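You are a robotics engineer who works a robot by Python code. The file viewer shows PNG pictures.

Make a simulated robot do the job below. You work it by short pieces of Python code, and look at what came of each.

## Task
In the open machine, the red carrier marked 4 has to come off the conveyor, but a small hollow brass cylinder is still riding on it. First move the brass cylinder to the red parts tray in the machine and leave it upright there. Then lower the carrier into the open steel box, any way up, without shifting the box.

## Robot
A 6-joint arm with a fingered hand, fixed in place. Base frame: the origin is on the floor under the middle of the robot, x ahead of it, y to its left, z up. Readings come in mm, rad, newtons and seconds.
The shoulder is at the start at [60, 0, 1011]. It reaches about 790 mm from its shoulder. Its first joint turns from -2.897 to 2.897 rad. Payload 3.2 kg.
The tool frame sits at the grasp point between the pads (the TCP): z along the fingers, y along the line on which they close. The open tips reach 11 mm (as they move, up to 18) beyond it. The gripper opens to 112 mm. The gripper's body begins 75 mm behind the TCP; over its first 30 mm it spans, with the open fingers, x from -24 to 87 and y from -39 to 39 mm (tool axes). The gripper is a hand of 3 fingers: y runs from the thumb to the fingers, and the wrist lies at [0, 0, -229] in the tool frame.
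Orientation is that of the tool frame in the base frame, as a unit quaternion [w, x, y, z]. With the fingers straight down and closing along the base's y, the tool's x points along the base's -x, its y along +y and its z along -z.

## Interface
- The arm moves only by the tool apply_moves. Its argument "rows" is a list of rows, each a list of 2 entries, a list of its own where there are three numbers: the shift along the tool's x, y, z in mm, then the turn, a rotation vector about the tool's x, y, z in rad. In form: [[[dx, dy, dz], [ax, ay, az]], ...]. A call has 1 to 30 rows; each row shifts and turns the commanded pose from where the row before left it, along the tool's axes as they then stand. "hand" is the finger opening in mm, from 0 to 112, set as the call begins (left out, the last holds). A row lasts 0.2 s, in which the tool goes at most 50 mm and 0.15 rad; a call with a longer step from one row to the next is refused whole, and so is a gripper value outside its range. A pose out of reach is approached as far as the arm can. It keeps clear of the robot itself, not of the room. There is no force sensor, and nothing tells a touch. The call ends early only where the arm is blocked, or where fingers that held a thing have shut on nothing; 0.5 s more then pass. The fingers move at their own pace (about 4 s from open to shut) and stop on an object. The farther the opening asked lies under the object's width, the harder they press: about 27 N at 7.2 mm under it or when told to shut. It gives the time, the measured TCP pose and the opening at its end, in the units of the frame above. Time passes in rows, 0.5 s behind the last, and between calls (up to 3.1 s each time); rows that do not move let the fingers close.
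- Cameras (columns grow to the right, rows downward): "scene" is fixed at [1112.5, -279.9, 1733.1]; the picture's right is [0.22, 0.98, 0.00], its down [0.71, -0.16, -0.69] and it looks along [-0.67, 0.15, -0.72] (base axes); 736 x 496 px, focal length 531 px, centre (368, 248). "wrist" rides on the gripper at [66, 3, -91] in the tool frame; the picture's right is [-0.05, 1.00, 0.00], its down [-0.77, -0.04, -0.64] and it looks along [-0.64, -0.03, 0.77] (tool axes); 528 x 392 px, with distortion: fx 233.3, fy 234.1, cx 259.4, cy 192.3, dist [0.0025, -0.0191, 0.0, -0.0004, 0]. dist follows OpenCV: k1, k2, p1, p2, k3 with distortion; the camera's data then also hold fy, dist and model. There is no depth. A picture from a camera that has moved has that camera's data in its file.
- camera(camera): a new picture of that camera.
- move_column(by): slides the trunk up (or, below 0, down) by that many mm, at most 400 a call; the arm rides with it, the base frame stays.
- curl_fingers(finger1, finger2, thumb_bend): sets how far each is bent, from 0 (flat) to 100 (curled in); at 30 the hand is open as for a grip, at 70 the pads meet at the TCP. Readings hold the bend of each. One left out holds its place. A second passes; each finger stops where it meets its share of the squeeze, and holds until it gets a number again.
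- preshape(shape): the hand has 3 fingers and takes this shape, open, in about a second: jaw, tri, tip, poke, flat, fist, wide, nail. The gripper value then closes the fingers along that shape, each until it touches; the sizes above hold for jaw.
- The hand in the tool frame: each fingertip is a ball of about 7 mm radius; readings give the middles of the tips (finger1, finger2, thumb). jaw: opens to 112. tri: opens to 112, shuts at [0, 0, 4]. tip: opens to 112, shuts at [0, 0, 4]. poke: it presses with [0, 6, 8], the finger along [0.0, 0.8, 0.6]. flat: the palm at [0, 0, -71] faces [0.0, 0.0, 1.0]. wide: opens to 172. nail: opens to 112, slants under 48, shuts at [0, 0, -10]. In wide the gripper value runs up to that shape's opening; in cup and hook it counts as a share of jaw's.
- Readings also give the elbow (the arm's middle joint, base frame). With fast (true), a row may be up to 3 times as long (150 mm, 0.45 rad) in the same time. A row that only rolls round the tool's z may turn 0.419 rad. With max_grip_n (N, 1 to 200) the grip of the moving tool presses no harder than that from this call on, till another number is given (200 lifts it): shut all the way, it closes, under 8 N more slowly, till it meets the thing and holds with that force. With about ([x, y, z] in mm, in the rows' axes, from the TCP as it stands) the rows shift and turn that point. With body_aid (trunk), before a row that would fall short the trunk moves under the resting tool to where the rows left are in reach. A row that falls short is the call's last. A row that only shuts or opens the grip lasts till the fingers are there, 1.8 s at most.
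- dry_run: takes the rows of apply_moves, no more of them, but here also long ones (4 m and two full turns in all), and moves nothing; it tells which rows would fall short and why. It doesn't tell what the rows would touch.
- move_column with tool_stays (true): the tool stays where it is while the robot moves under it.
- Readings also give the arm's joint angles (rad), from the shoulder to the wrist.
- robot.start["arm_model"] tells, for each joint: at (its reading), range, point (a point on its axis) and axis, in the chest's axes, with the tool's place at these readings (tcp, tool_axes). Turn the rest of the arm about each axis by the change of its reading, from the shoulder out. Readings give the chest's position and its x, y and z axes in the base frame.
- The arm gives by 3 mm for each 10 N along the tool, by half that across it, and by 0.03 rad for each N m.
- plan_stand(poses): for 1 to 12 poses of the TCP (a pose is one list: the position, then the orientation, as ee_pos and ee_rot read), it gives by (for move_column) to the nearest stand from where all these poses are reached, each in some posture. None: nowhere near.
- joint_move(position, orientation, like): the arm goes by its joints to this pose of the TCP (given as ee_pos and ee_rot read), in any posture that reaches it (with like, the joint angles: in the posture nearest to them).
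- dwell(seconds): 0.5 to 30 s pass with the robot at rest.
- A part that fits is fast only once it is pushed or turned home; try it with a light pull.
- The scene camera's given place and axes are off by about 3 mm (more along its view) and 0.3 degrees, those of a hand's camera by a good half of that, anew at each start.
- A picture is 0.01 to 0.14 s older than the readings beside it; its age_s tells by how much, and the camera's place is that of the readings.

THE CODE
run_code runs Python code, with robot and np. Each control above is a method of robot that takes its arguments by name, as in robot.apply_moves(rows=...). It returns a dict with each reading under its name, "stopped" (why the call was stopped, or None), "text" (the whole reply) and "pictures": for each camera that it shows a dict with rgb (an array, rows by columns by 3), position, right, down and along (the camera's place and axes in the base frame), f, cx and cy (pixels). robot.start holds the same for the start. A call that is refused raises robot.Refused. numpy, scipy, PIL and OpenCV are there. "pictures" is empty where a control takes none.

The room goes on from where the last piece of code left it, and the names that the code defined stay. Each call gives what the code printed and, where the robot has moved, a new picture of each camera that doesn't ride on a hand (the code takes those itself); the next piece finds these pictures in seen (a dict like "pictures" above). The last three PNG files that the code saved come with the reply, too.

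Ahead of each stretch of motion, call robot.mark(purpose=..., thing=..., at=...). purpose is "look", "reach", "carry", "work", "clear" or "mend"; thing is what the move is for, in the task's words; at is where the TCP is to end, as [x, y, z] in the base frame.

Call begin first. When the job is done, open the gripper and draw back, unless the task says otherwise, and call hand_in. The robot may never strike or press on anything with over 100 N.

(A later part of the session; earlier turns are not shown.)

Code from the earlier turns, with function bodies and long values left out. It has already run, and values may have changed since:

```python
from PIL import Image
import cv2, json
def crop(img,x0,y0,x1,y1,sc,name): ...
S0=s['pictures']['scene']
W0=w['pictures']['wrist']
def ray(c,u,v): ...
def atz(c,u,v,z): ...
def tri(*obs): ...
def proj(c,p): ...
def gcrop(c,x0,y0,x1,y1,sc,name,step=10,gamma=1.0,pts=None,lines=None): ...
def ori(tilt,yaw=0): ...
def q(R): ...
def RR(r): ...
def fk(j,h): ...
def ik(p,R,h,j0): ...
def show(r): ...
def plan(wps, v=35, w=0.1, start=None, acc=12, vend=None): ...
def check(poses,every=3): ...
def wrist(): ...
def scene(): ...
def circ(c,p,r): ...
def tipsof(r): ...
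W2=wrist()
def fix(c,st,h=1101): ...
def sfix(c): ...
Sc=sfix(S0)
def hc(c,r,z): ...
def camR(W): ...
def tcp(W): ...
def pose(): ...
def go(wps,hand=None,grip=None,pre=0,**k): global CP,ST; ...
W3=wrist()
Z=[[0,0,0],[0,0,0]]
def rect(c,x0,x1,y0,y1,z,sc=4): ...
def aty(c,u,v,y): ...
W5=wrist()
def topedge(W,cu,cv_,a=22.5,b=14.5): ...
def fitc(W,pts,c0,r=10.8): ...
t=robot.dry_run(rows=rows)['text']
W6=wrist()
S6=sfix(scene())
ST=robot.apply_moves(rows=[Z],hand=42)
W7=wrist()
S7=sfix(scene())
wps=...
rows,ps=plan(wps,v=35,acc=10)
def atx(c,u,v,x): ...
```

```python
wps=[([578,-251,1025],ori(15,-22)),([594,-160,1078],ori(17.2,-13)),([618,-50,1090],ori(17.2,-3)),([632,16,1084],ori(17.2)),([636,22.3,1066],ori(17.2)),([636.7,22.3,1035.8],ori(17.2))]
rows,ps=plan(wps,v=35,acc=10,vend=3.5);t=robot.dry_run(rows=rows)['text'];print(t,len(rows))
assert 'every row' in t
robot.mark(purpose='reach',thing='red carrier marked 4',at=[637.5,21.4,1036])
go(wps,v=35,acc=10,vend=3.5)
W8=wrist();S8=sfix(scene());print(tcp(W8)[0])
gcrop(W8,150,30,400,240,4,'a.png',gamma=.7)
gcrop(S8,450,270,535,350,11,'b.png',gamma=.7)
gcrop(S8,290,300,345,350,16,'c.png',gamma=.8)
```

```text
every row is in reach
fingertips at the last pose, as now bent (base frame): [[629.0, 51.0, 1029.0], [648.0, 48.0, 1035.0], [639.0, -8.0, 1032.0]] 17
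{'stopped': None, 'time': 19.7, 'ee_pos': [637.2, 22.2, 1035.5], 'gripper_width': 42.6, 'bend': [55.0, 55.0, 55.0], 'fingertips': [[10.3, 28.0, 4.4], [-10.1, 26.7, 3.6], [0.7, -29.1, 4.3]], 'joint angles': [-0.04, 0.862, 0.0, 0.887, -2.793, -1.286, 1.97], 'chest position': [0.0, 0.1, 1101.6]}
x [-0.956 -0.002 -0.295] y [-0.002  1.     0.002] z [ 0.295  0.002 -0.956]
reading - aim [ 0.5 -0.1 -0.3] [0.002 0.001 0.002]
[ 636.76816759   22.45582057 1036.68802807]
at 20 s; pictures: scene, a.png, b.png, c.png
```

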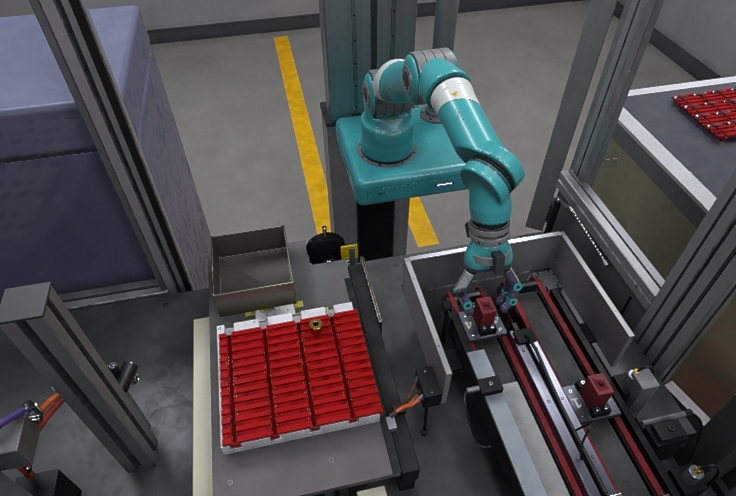

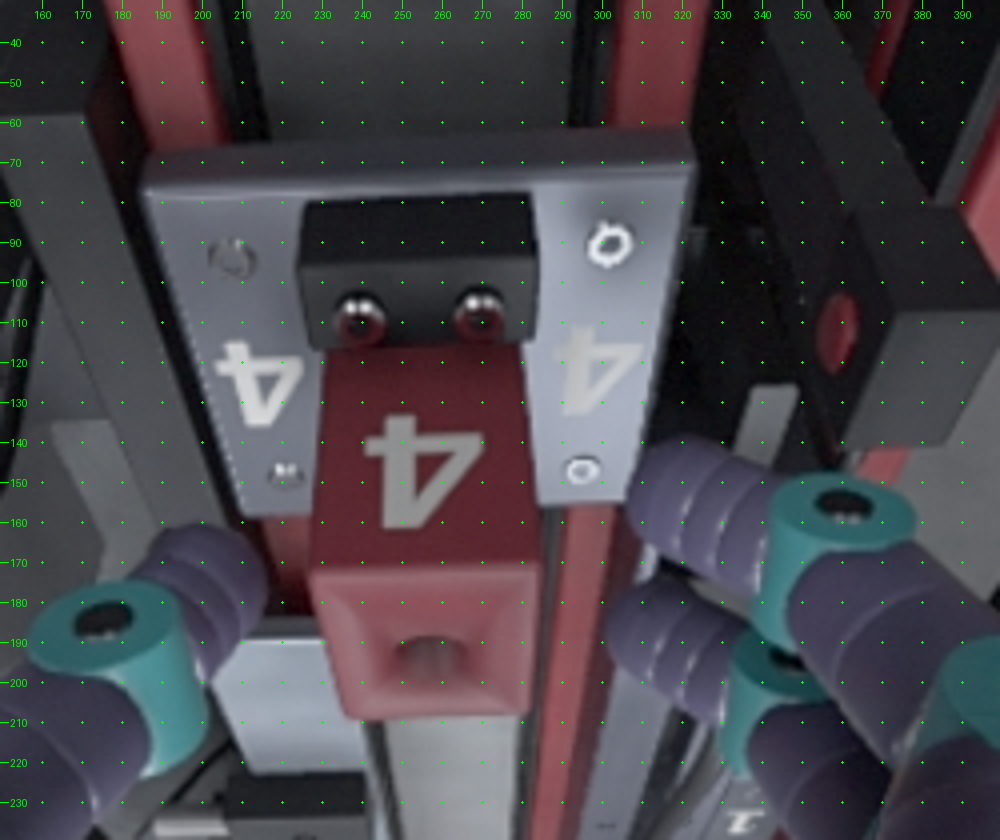

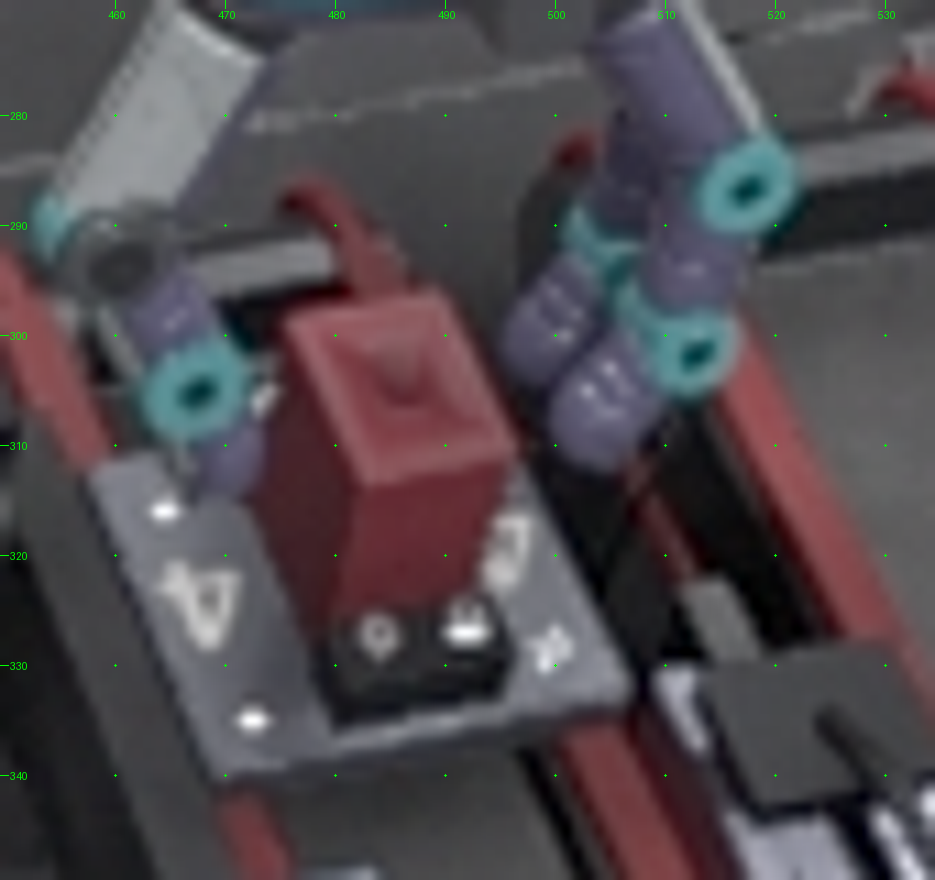

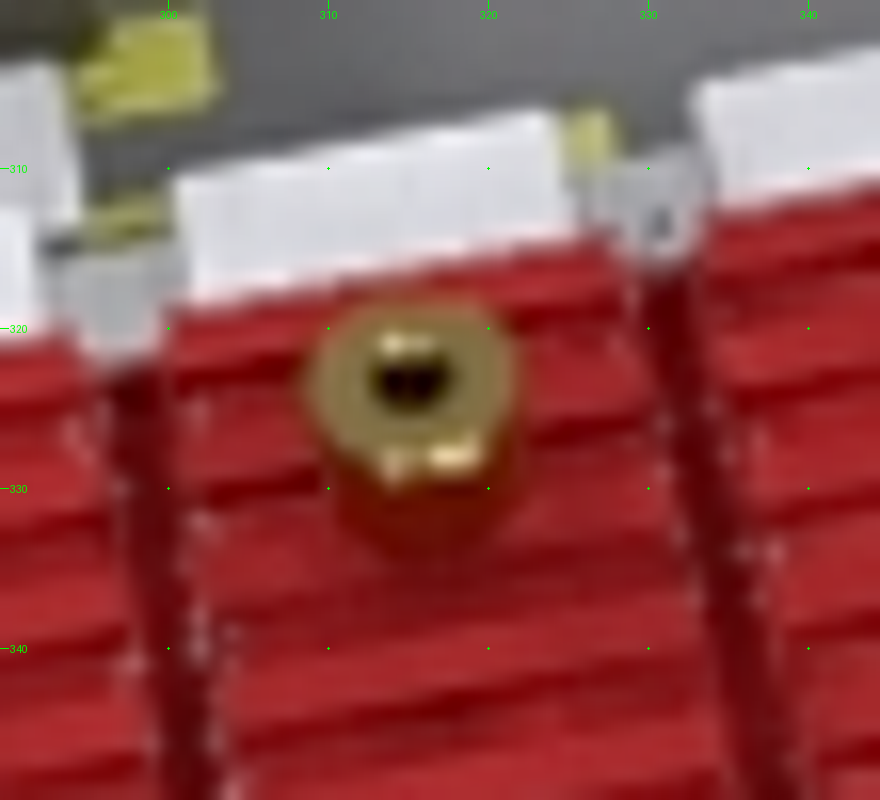

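```python
ST=robot.apply_moves(rows=[Z],hand=0,max_grip_n=25);show(ST)
W9=wrist();S9=sfix(scene())
gcrop(W9,150,30,400,240,4,'a.png',gamma=.7)
gcrop(S9,450,270,535,350,11,'b.png',gamma=.7)
wps=[([636.7,22.3,1062],ori(17.2)),([630,21,1098],ori(17.2)),([605,-25,1114],ori(17.2)),([520,-190,1112],ori(17.2)),([432,-330,1100],ori(17.2)),([419,-350,1085],ori(17.2))]
rows,ps=plan(wps,v=30,acc=5,vend=6);t=robot.dry_run(rows=rows)['text'];print(t,len(rows));check(ps,1)
rows2,ps2=plan([([419,-350,1002],ori(17.2))],start=ps[-1]);print(robot.dry_run(rows=rows+rows2)['text'])
```

```text
{'stopped': None, 'time': 21.5, 'ee_pos': [637.5, 22.1, 1035.0], 'gripper_width': 21.9, 'bend': [63.0, 63.0, 62.0], 'fingertips': [[10.1, 16.2, 3.6], [-9.2, 16.3, 3.5], [-0.2, -17.3, 2.3]], 'joint angles': [-0.04, 0.864, 0.0, 0.885, -2.793, -1.286, 1.97], 'chest position': [0.1, 0.0, 1101.6]}
x [-0.956 -0.001 -0.295] y [-0.003  1.     0.004] z [ 0.295  0.004 -0.956]
every row is in reach
fingertips at the last pose, as now bent (base frame): [[412.0, -336.0, 1078.0], [431.0, -336.0, 1084.0], [421.0, -369.0, 1082.0]] 22
0 [ 637.   22. 1041.] [-0.04  0.86  0.    0.88 -2.79 -1.3   1.98] 0.0
1 [ 637.   22. 1050.] [-0.04  0.86  0.    0.84 -2.78 -1.34  2.  ] 0.0
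2 [ 637.   22. 1064.] [-0.04  0.86  0.    0.79 -2.75 -1.41  2.02] 0.0
3 [ 634.   22. 1085.] [-0.04  0.85  0.    0.72 -2.72 -1.51  2.06] 0.0
4 [ 627.   19. 1102.] [-0.04  0.82  0.    0.71 -2.7  -1.55  2.07] 0.0
5 [ 614.   -6. 1112.] [ 0.01  0.74  0.    0.83 -2.7  -1.51  2.  ] 0.0
6 [ 600.  -34. 1114.] [ 0.07  0.67  0.    0.95 -2.7  -1.45  1.91] 0.0
7 [ 588.  -59. 1114.] [ 0.13  0.62  0.    1.04 -2.7  -1.4   1.83] 0.0
8 [ 575.  -84. 1114.] [ 0.19  0.58  0.    1.1  -2.7  -1.37  1.76] 0.0
9 [ 562. -110. 1113.] [ 0.25  0.55  0.    1.16 -2.68 -1.34  1.68] 0.0
10 [ 549. -135. 1113.] [ 0.31  0.53  0.    1.2  -2.67 -1.33  1.6 ] 0.0
11 [ 536. -161. 1113.] [ 0.38  0.52  0.    1.22 -2.65 -1.32  1.53] 0.0
12 [ 522. -186. 1112.] [ 0.44  0.51  0.    1.24 -2.63 -1.32  1.46] 0.0
13 [ 508. -210. 1111.] [ 0.51  0.5   0.    1.26 -2.61 -1.33  1.39] 0.0
14 [ 493. -235. 1110.] [ 0.57  0.5   0.    1.26 -2.59 -1.34  1.32] 0.0
15 [ 477. -260. 1109.] [ 0.64  0.51  0.    1.26 -2.57 -1.35  1.25] 0.0
16 [ 462. -284. 1107.] [ 0.71  0.52  0.    1.25 -2.54 -1.36  1.19] 0.0
17 [ 446. -308. 1104.] [ 0.77  0.54  0.    1.23 -2.52 -1.38  1.13] 0.0
18 [ 435. -325. 1101.] [ 0.81  0.55  0.    1.21 -2.51 -1.4   1.09] 0.0
19 [ 427. -338. 1096.] [ 0.85  0.57  0.    1.2  -2.5  -1.4   1.05] 0.0
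20 [ 422. -346. 1089.] [ 0.87  0.58  0.    1.2  -2.5  -1.38  1.02] 0.0
21 [ 419. -350. 1085.] [ 0.88  0.59  0.    1.2  -2.5  -1.37  1.01] 0.0
every row is in reach
fingertips at the last pose, as now bent (base frame): [[412.0, -336.0, 995.0], [431.0, -336.0, 1001.0], [421.0, -369.0, 999.0]]
at 22 s; pictures: scene, a.png, b.png
```

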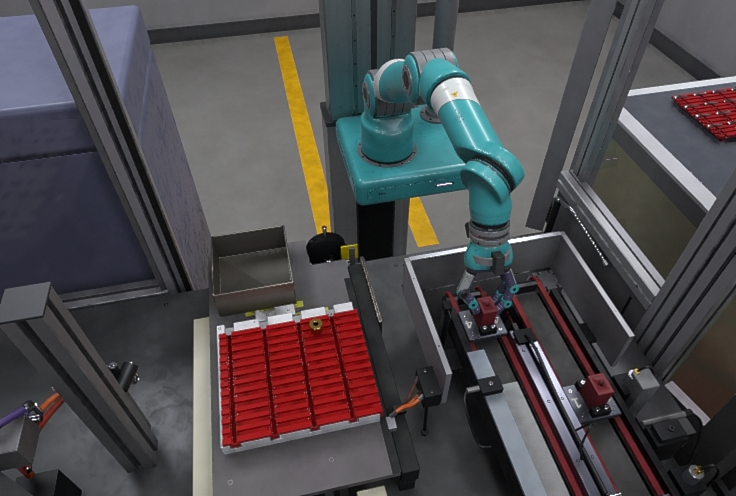

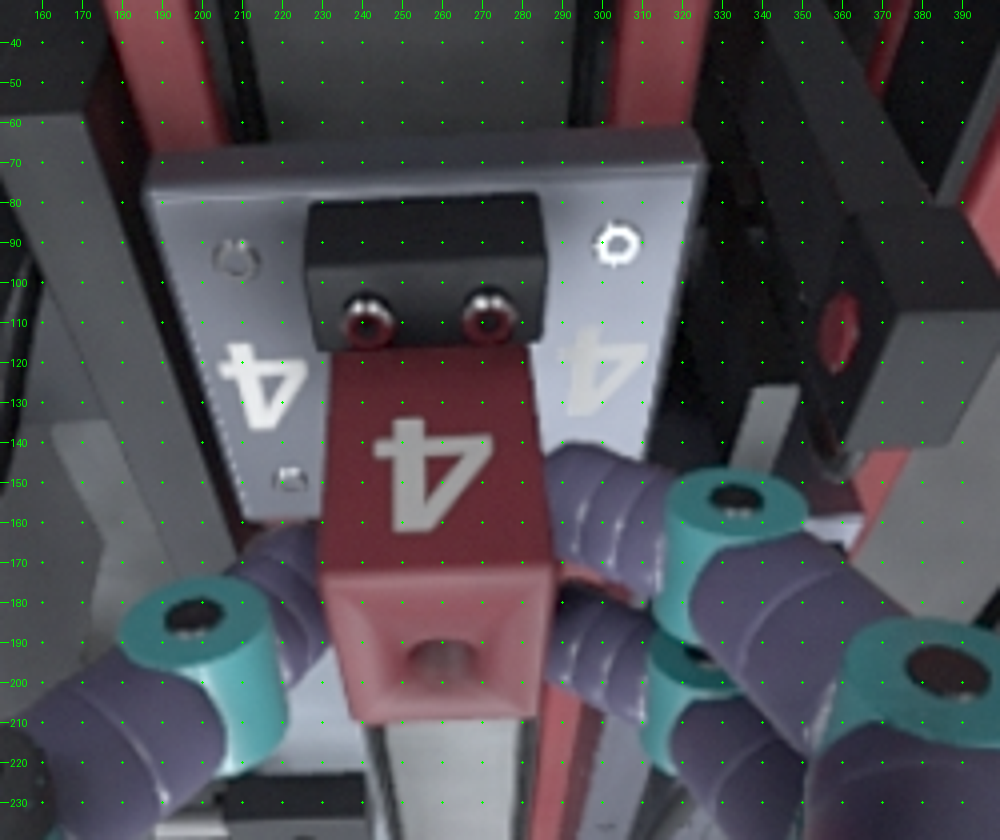

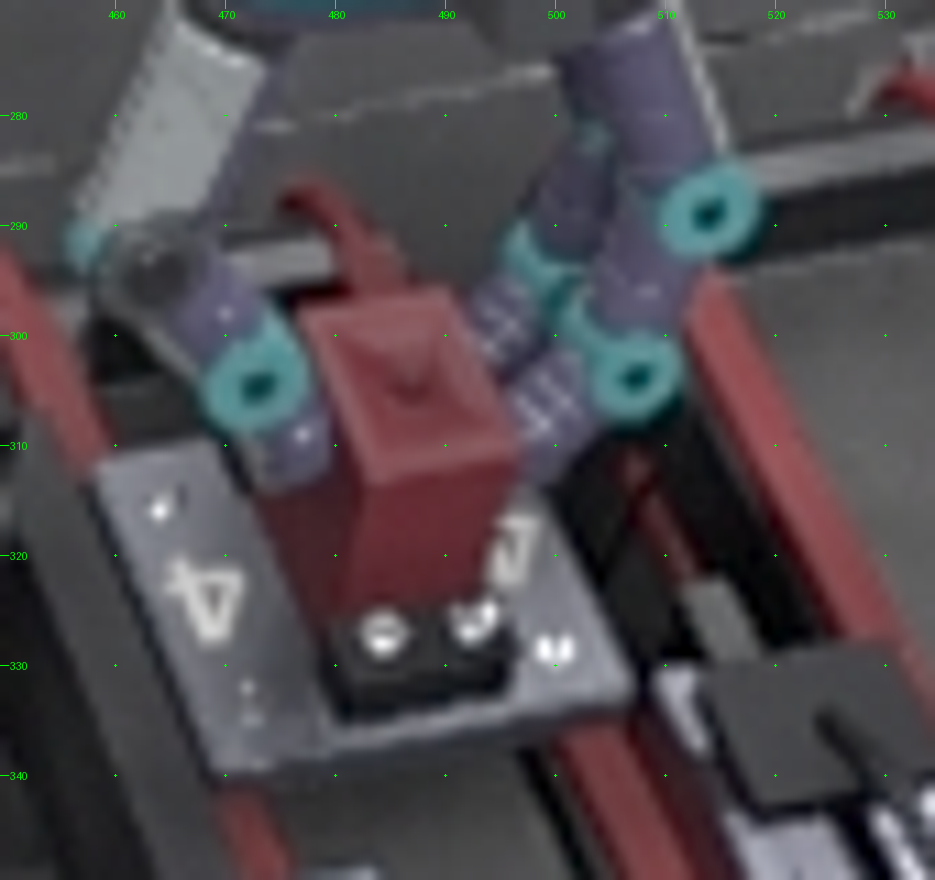

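```python
robot.mark(purpose='carry',thing='red carrier marked 4',at=[626,21,1106])
go([([636.7,22.3,1062],ori(17.2)),([626,21,1106],ori(17.2))],v=20,acc=5,vend=10)
W10=wrist();S10=sfix(scene())
gcrop(W10,150,30,400,240,4,'a.png',gamma=.7)
gcrop(S10,445,220,545,345,8,'b.png',gamma=.7)
```

```text
{'stopped': None, 'time': 23.2, 'ee_pos': [627.3, 19.5, 1107.1], 'gripper_width': 21.9, 'bend': [63.0, 63.0, 62.0], 'fingertips': [[10.1, 16.2, 3.6], [-9.2, 16.3, 3.5], [-0.2, -17.3, 2.3]], 'joint angles': [-0.038, 0.826, 0.0, 0.691, -2.683, -1.58, 2.077], 'chest position': [0.2, 0.0, 1101.6]}
x [-0.956 -0.001 -0.295] y [-0.003  1.     0.004] z [ 0.295  0.004 -0.956]
reading - aim [ 1.3 -1.5  1.1] [0.004 0.001 0.003]
at 23 s; pictures: scene, a.png, b.png
```

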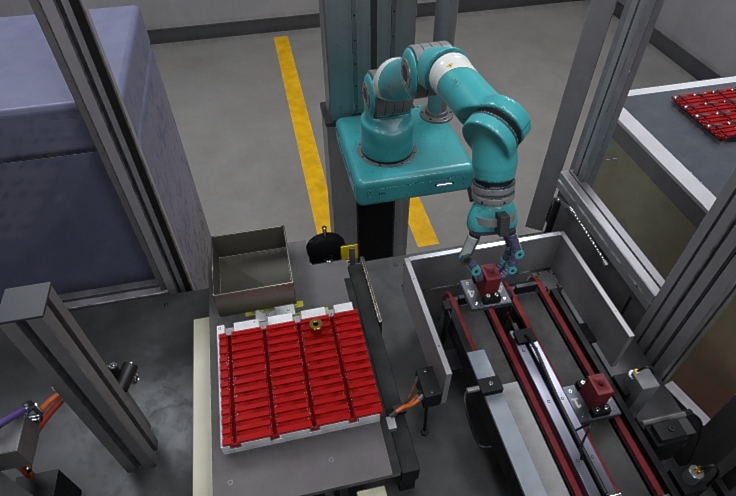

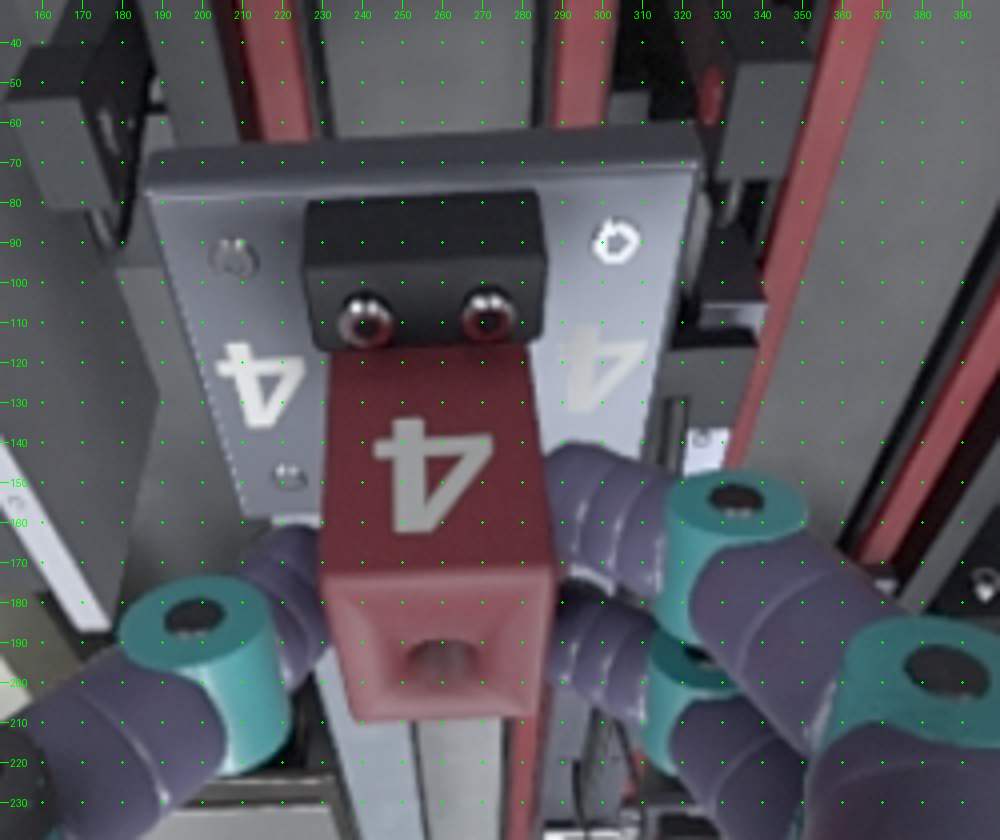

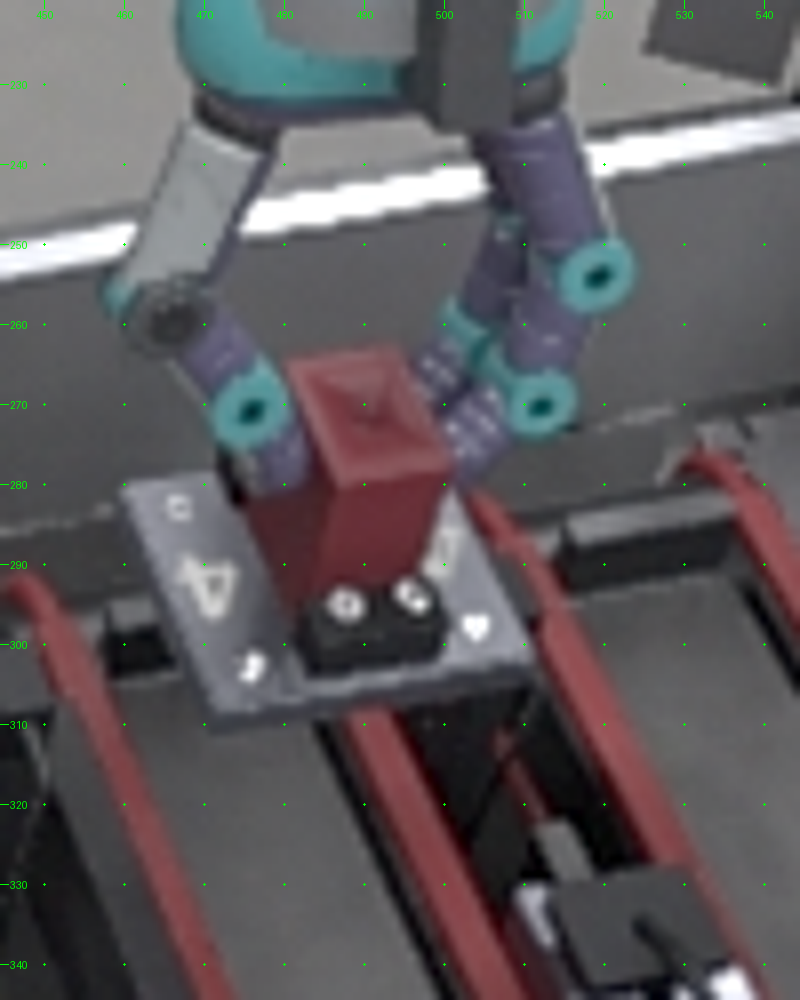

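```python
wps=[([596,-40,1113],ori(17.2)),([520,-190,1110],ori(17.2)),([432,-332,1094],ori(17.2)),([420,-349,1074],ori(17.2))]
rows,ps=plan(wps,v=35,acc=9,vend=7);t=robot.dry_run(rows=rows)['text'];print(t,len(rows))
assert 'every row' in t
robot.mark(purpose='carry',thing='red carrier marked 4',at=[420,-350,1074])
go(wps,v=35,acc=9,vend=7)
W11=wrist();S11=sfix(scene());print(tcp(W11)[0])
def boxl(z,i=0): return [[347.7+i,-419.5+i,z],[347.7+i,-281-i,z],[494.6-i,-281-i,z],[494.6-i,-419.5+i,z],[347.7+i,-419.5+i,z]]
gcrop(W11,0,0,528,392,2,'a.png',step=50,gamma=.7,pts=boxl(1011)+boxl(952,2))
gcrop(S11,195,160,330,330,6,'b.png',gamma=.7,lines=[boxl(1011)])
gcrop(W11,130,40,400,200,4,'c.png',gamma=.7)
```

```text
every row is in reach
fingertips at the last pose, as now bent (base frame): [[413.0, -334.0, 1068.0], [432.0, -334.0, 1073.0], [422.0, -367.0, 1071.0]] 16
{'stopped': None, 'time': 26.7, 'ee_pos': [421.1, -350.0, 1074.3], 'gripper_width': 21.3, 'bend': [63.0, 63.0, 62.0], 'fingertips': [[10.1, 16.2, 3.6], [-9.2, 16.3, 3.5], [-0.2, -17.3, 2.3]], 'joint angles': [0.874, 0.607, 0.0, 1.215, -2.506, -1.344, 0.988], 'chest position': [0.0, -0.2, 1101.6]}
x [-0.956 -0.001 -0.295] y [-0.003  1.     0.004] z [ 0.295  0.004 -0.956]
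reading - aim [ 1.1 -1.   0.3] [0.004 0.001 0.003]
[ 421.35643609 -349.54793431 1074.11378185]
at 27 s; pictures: scene, a.png, b.png, c.png
```

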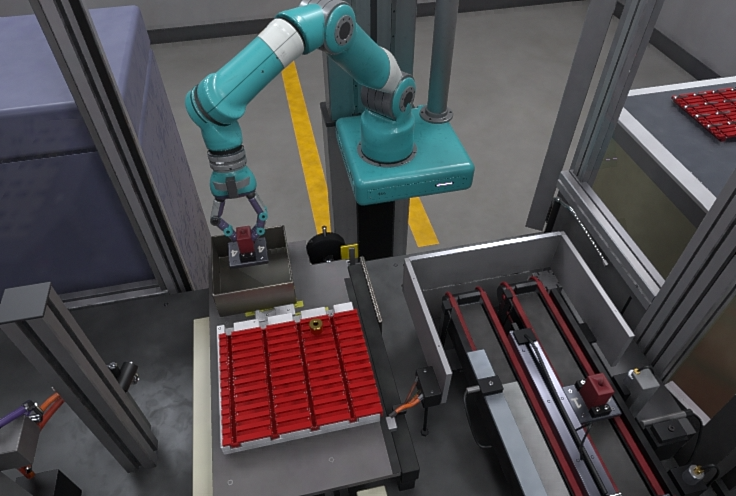

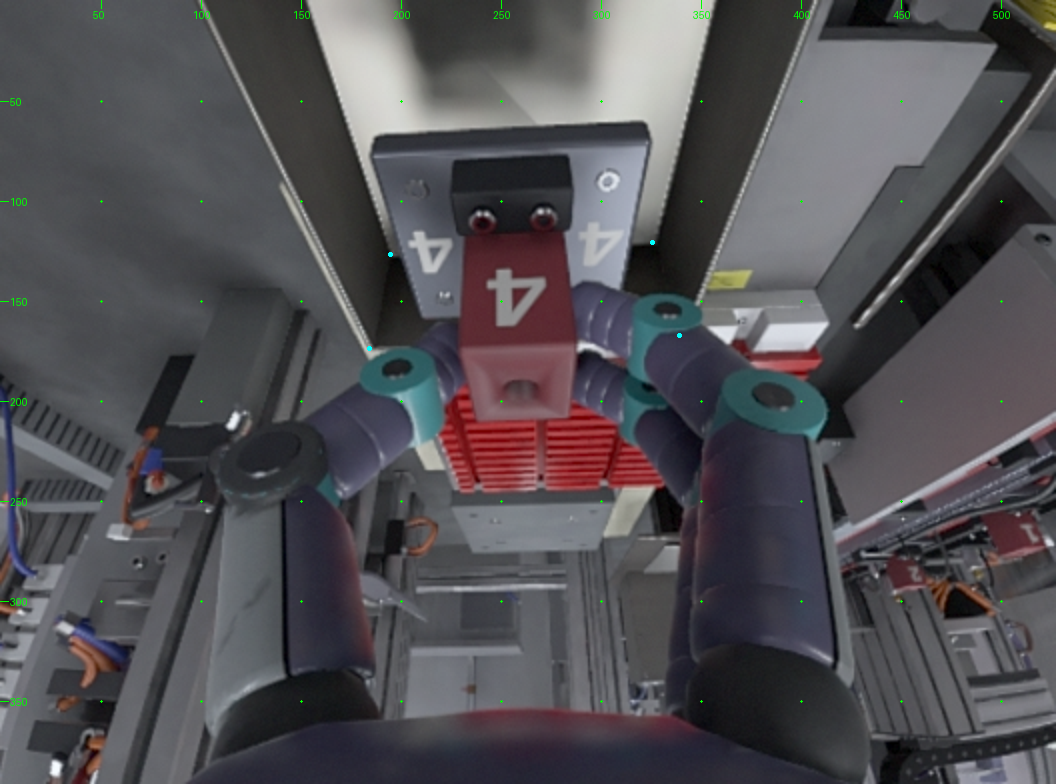

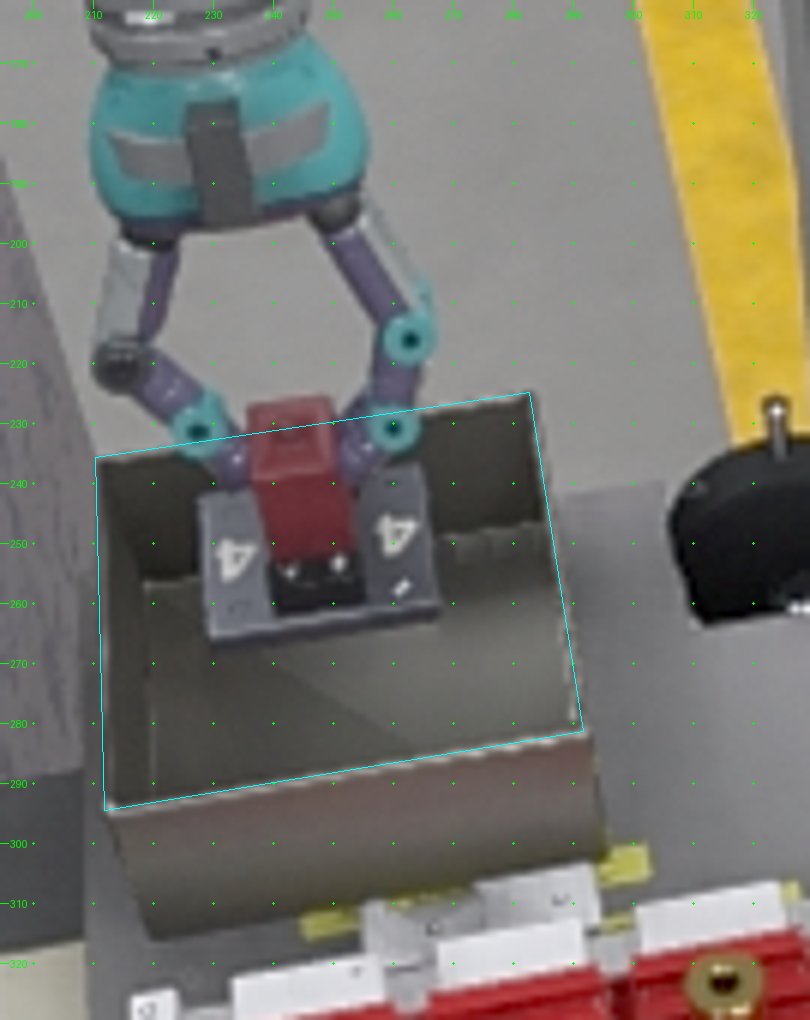

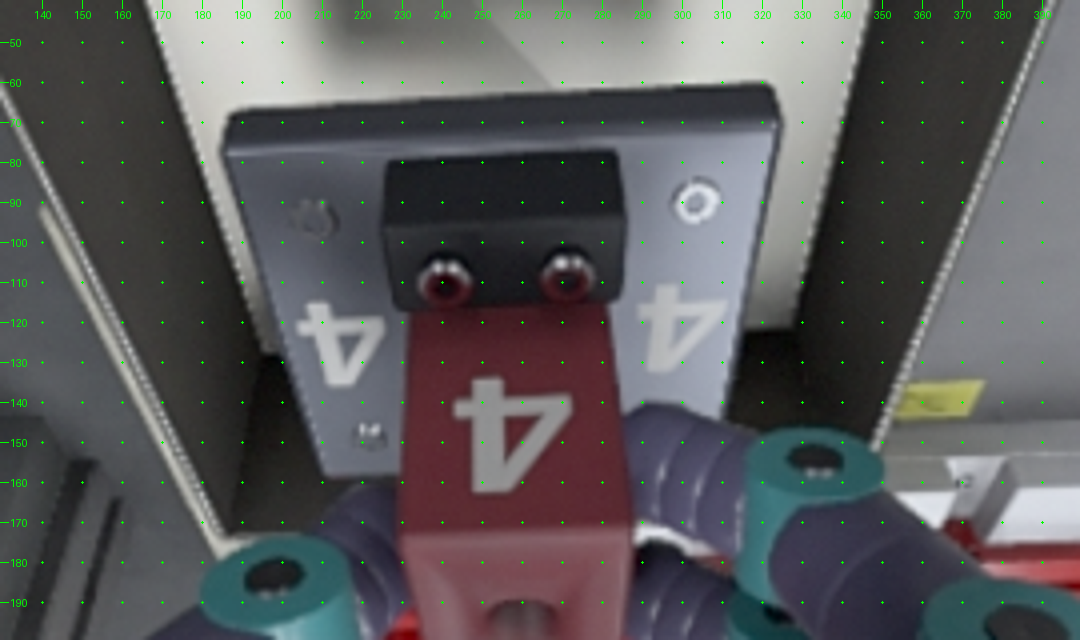

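```python
robot.mark(purpose='carry',thing='red carrier marked 4',at=[421,-350,1002])
go([([420,-349,1002],ori(17.2))],v=16,acc=8,vend=2.5)
W12=wrist();S12=sfix(scene());print(tcp(W12)[0])
gcrop(W12,130,40,400,200,4,'c.png',gamma=.7)
gcrop(W12,0,0,528,392,2,'a.png',step=50,gamma=.7,lines=[[[x,-417.5,953] for x in range(360,494,4)],[[x,-283,953] for x in range(360,494,4)]])
gcrop(S12,195,180,330,330,6,'b.png',gamma=.7,lines=[boxl(1011)])
```

```text
{'stopped': None, 'time': 28.5, 'ee_pos': [421.8, -350.2, 1004.6], 'gripper_width': 21.3, 'bend': [64.0, 64.0, 62.0], 'fingertips': [[9.6, 16.3, 2.3], [-9.2, 16.3, 3.5], [-0.1, -17.9, 3.1]], 'joint angles': [0.874, 0.668, 0.0, 1.379, -2.559, -1.077, 0.827], 'chest position': [-0.2, 0.2, 1101.7]}
x [-0.954 -0.002 -0.298] y [-0.002  1.     0.002] z [ 0.298  0.002 -0.954]
reading - aim [ 1.8 -1.2  2.6] [ 0.002 -0.003  0.002]
[ 422.44351358 -350.03698506 1003.82588839]
at 29 s; pictures: scene, c.png, a.png, b.png
```

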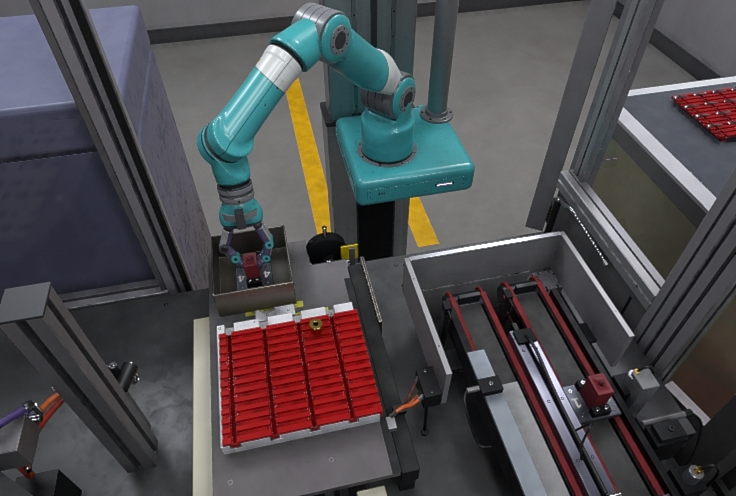

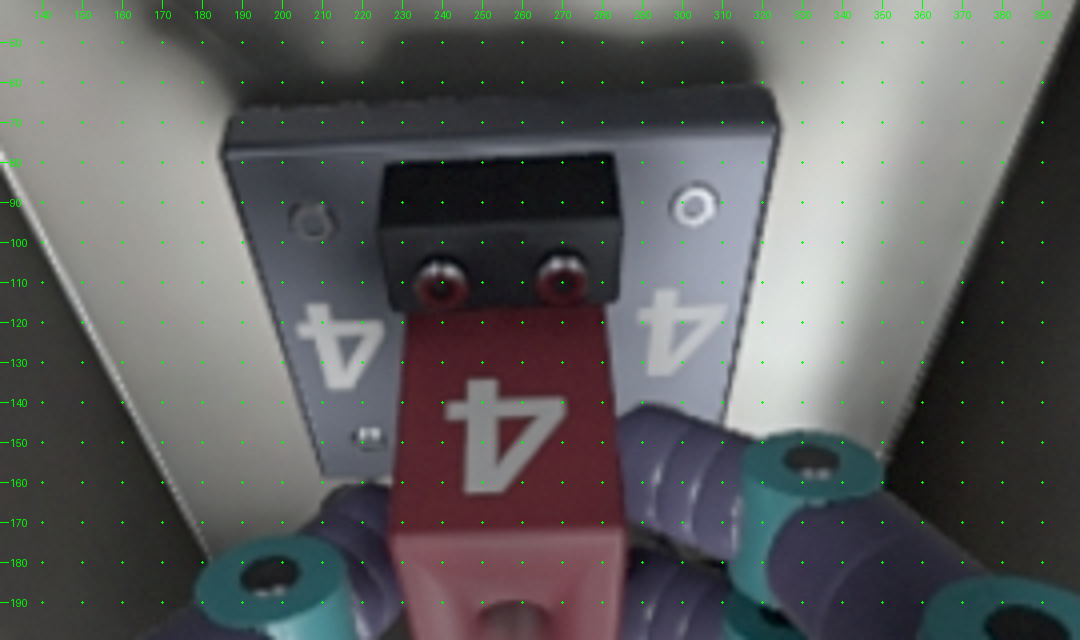

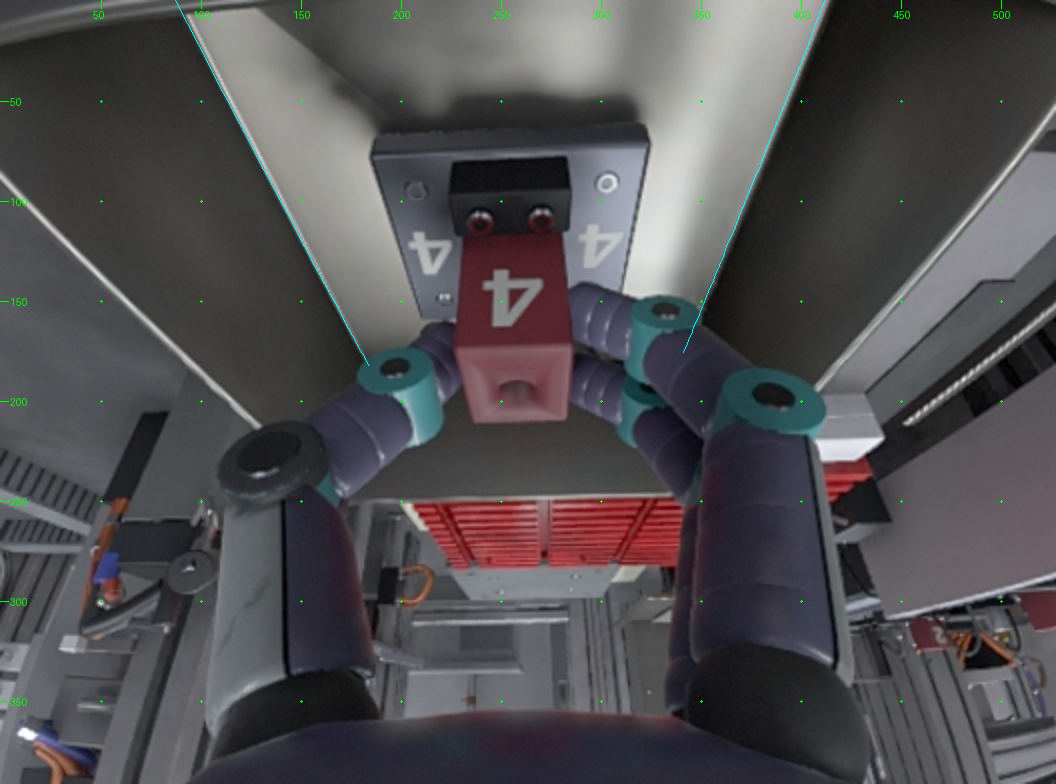

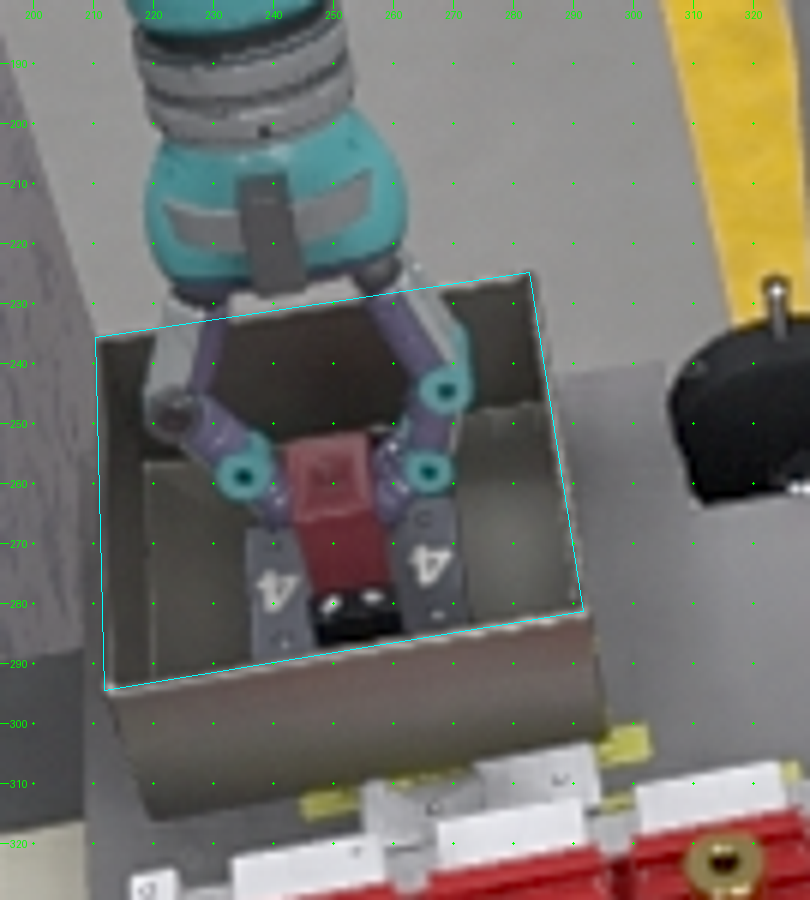

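```python
robot.mark(purpose='clear',thing='red carrier marked 4',at=[396,-325,1150])
ST=robot.apply_moves(rows=[Z],hand=44);show(ST)
assert ST['gripper_width']>38
wps=[([417,-349,1050],ori(17.2)),([395,-324,1150],ori(17.2))]
rows,ps=plan(wps,v=35,acc=10);t=robot.dry_run(rows=rows)['text'];print(t)
assert 'every row' in t
go(wps,v=35,acc=10)
W13=wrist();S13=sfix(scene())
gcrop(W13,0,0,528,392,2,'a.png',step=50,gamma=.8)
gcrop(S13,195,210,345,345,7,'b.png',gamma=.7,lines=[boxl(1011)])
d=np.abs(cv2.GaussianBlur(S13['rgb'],(3,3),0).astype(int)-cv2.GaussianBlur(S0['rgb'],(3,3),0).astype(int)).max(2)
Image.fromarray(np.clip(d*4,0,255).astype(np.uint8)).resize((1472,992)).save('c.png')
```

```text
{'stopped': None, 'time': 29.7, 'ee_pos': [420.1, -350.5, 1002.9], 'gripper_width': 43.6, 'bend': [55.0, 55.0, 55.0], 'fingertips': [[10.4, 27.8, 3.8], [-10.4, 28.8, 4.3], [-0.2, -29.3, 2.4]], 'joint angles': [0.874, 0.67, 0.0, 1.382, -2.56, -1.072, 0.826], 'chest position': [0.0, 0.0, 1101.6]}
x [-0.955 -0.001 -0.297] y [-0.003  1.     0.004] z [ 0.297  0.004 -0.955]
every row is in reach
fingertips at the last pose, as now bent (base frame): [[388.0, -298.0, 1144.0], [407.0, -298.0, 1150.0], [397.0, -355.0, 1148.0]]
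{'stopped': None, 'time': 31.6, 'ee_pos': [395.4, -326.0, 1150.1], 'gripper_width': 43.7, 'bend': [55.0, 55.0, 55.0], 'fingertips': [[10.4, 27.8, 3.8], [-10.0, 28.4, 3.5], [-0.2, -29.3, 2.4]], 'joint angles': [0.883, 0.45, 0.0, 1.187, -2.436, -1.571, 1.112], 'chest position': [0.0, -0.1, 1101.6]}
x [-0.955 -0.002 -0.297] y [-0.002  1.     0.002] z [ 0.297  0.002 -0.955]
reading - aim [ 0.4 -2.   0.1] [ 0.002 -0.001  0.002]
at 32 s; pictures: scene, a.png, b.png, c.png
```

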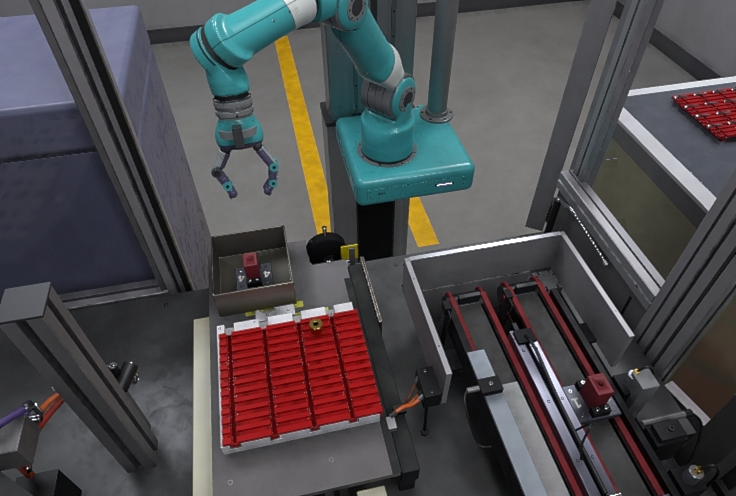

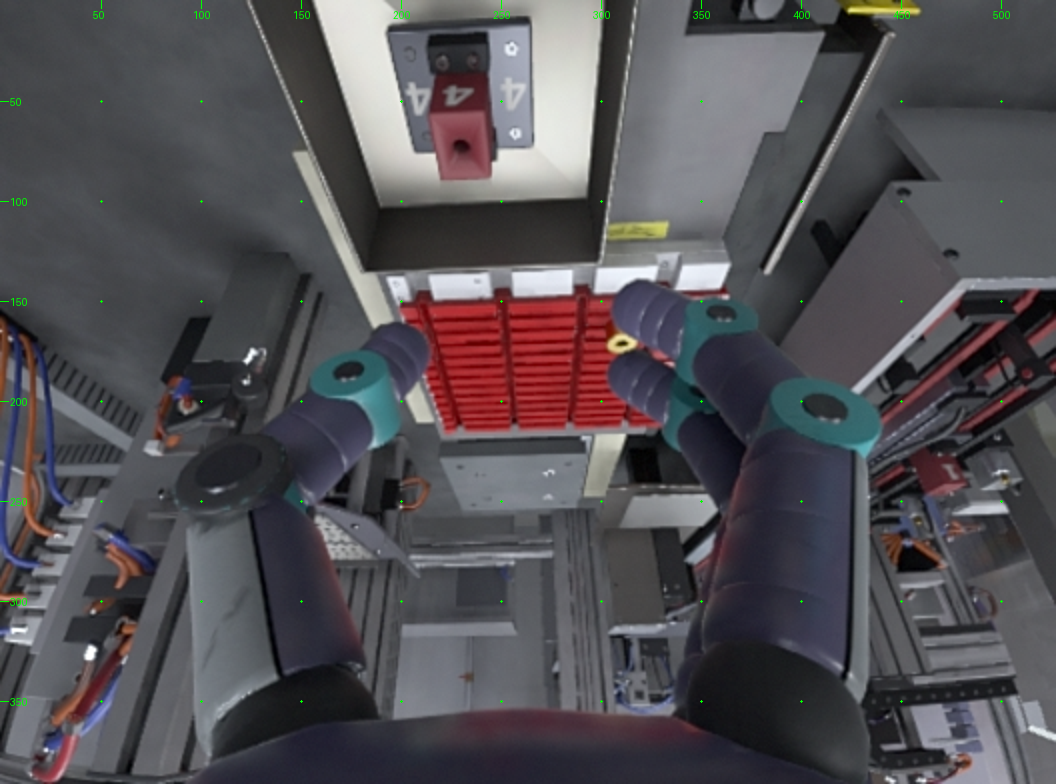

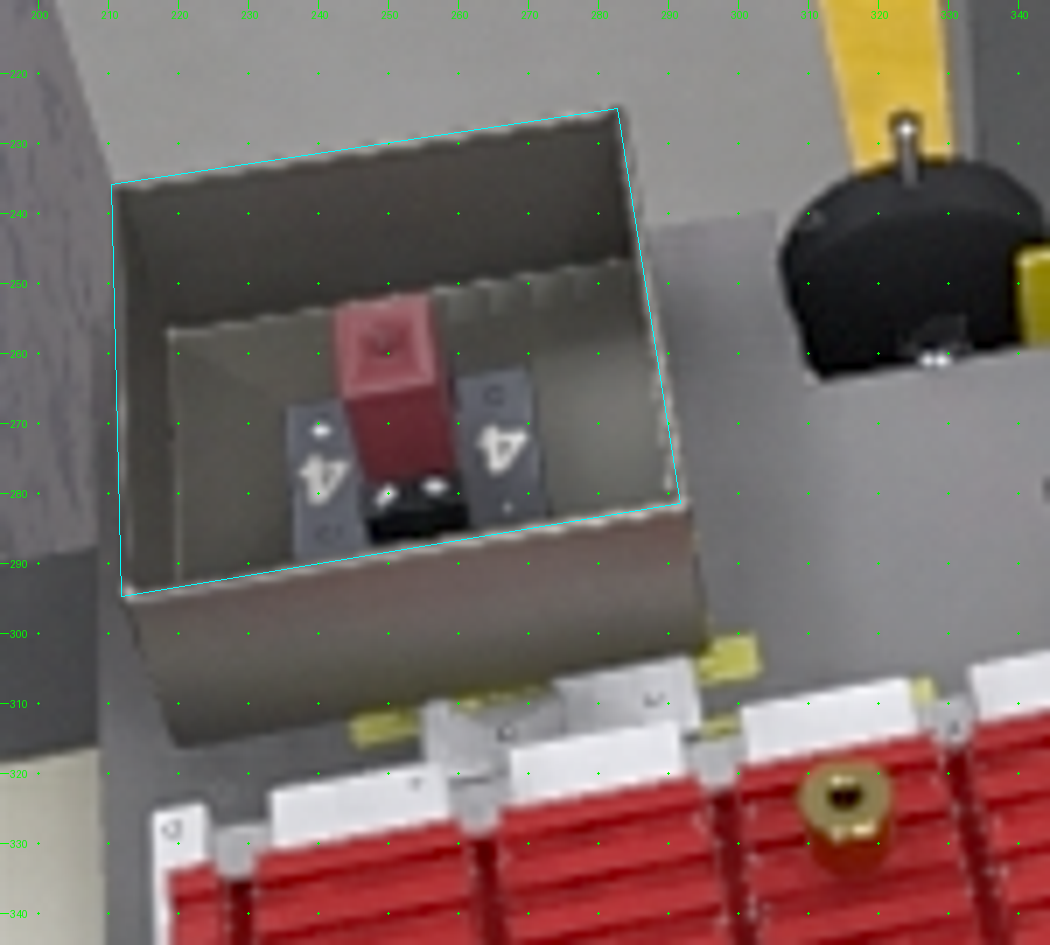

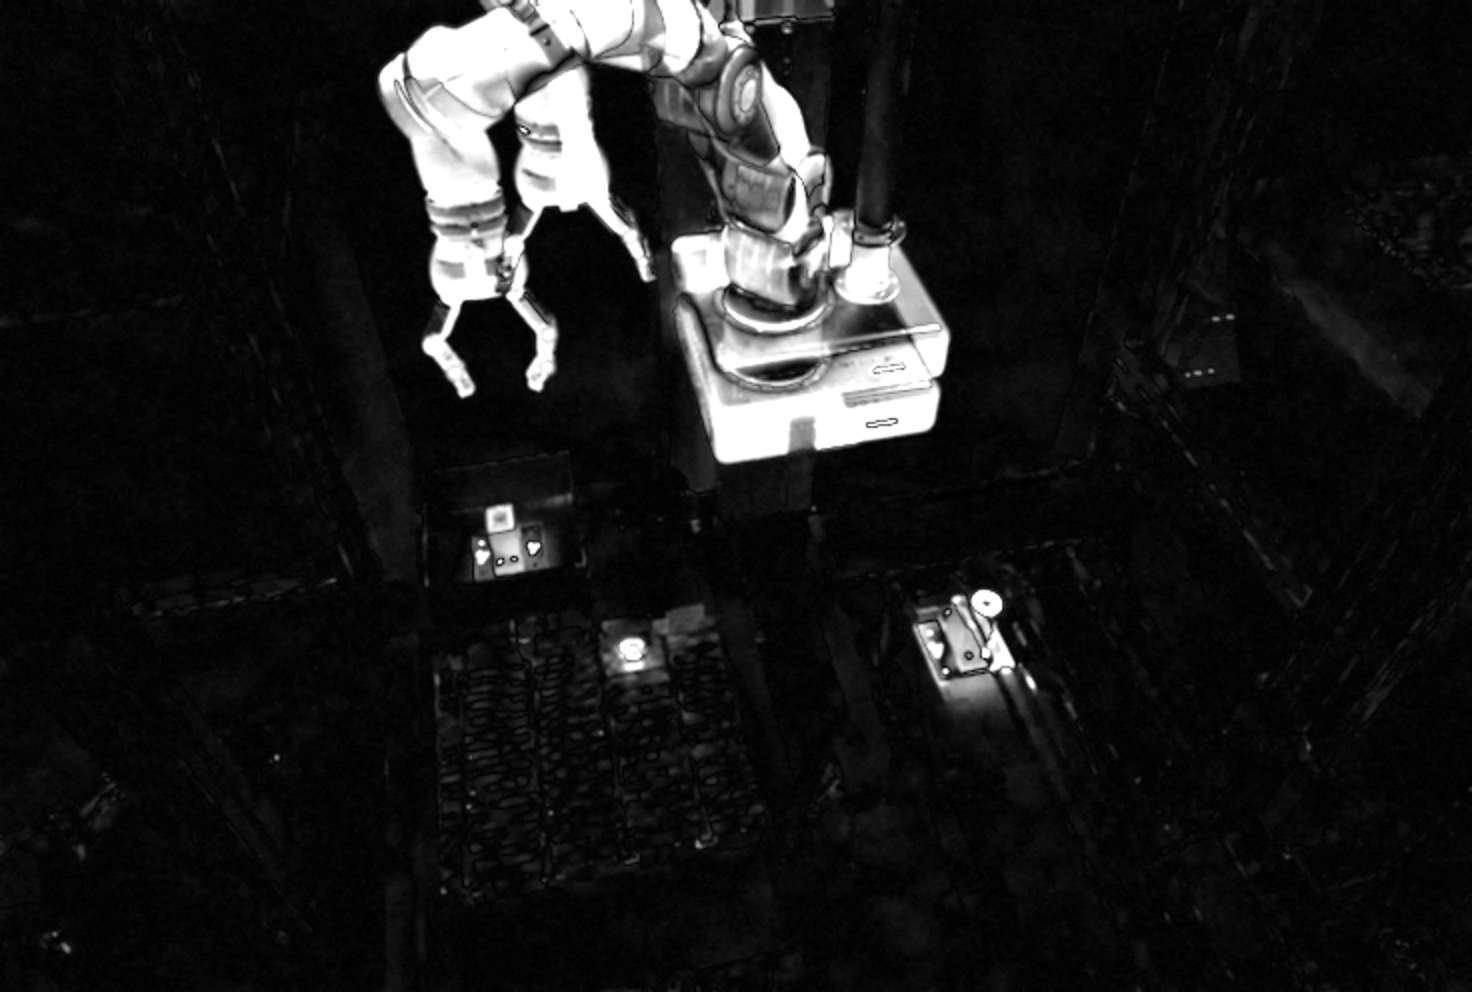

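Request:
hand_in()

```text
Handed in.
```

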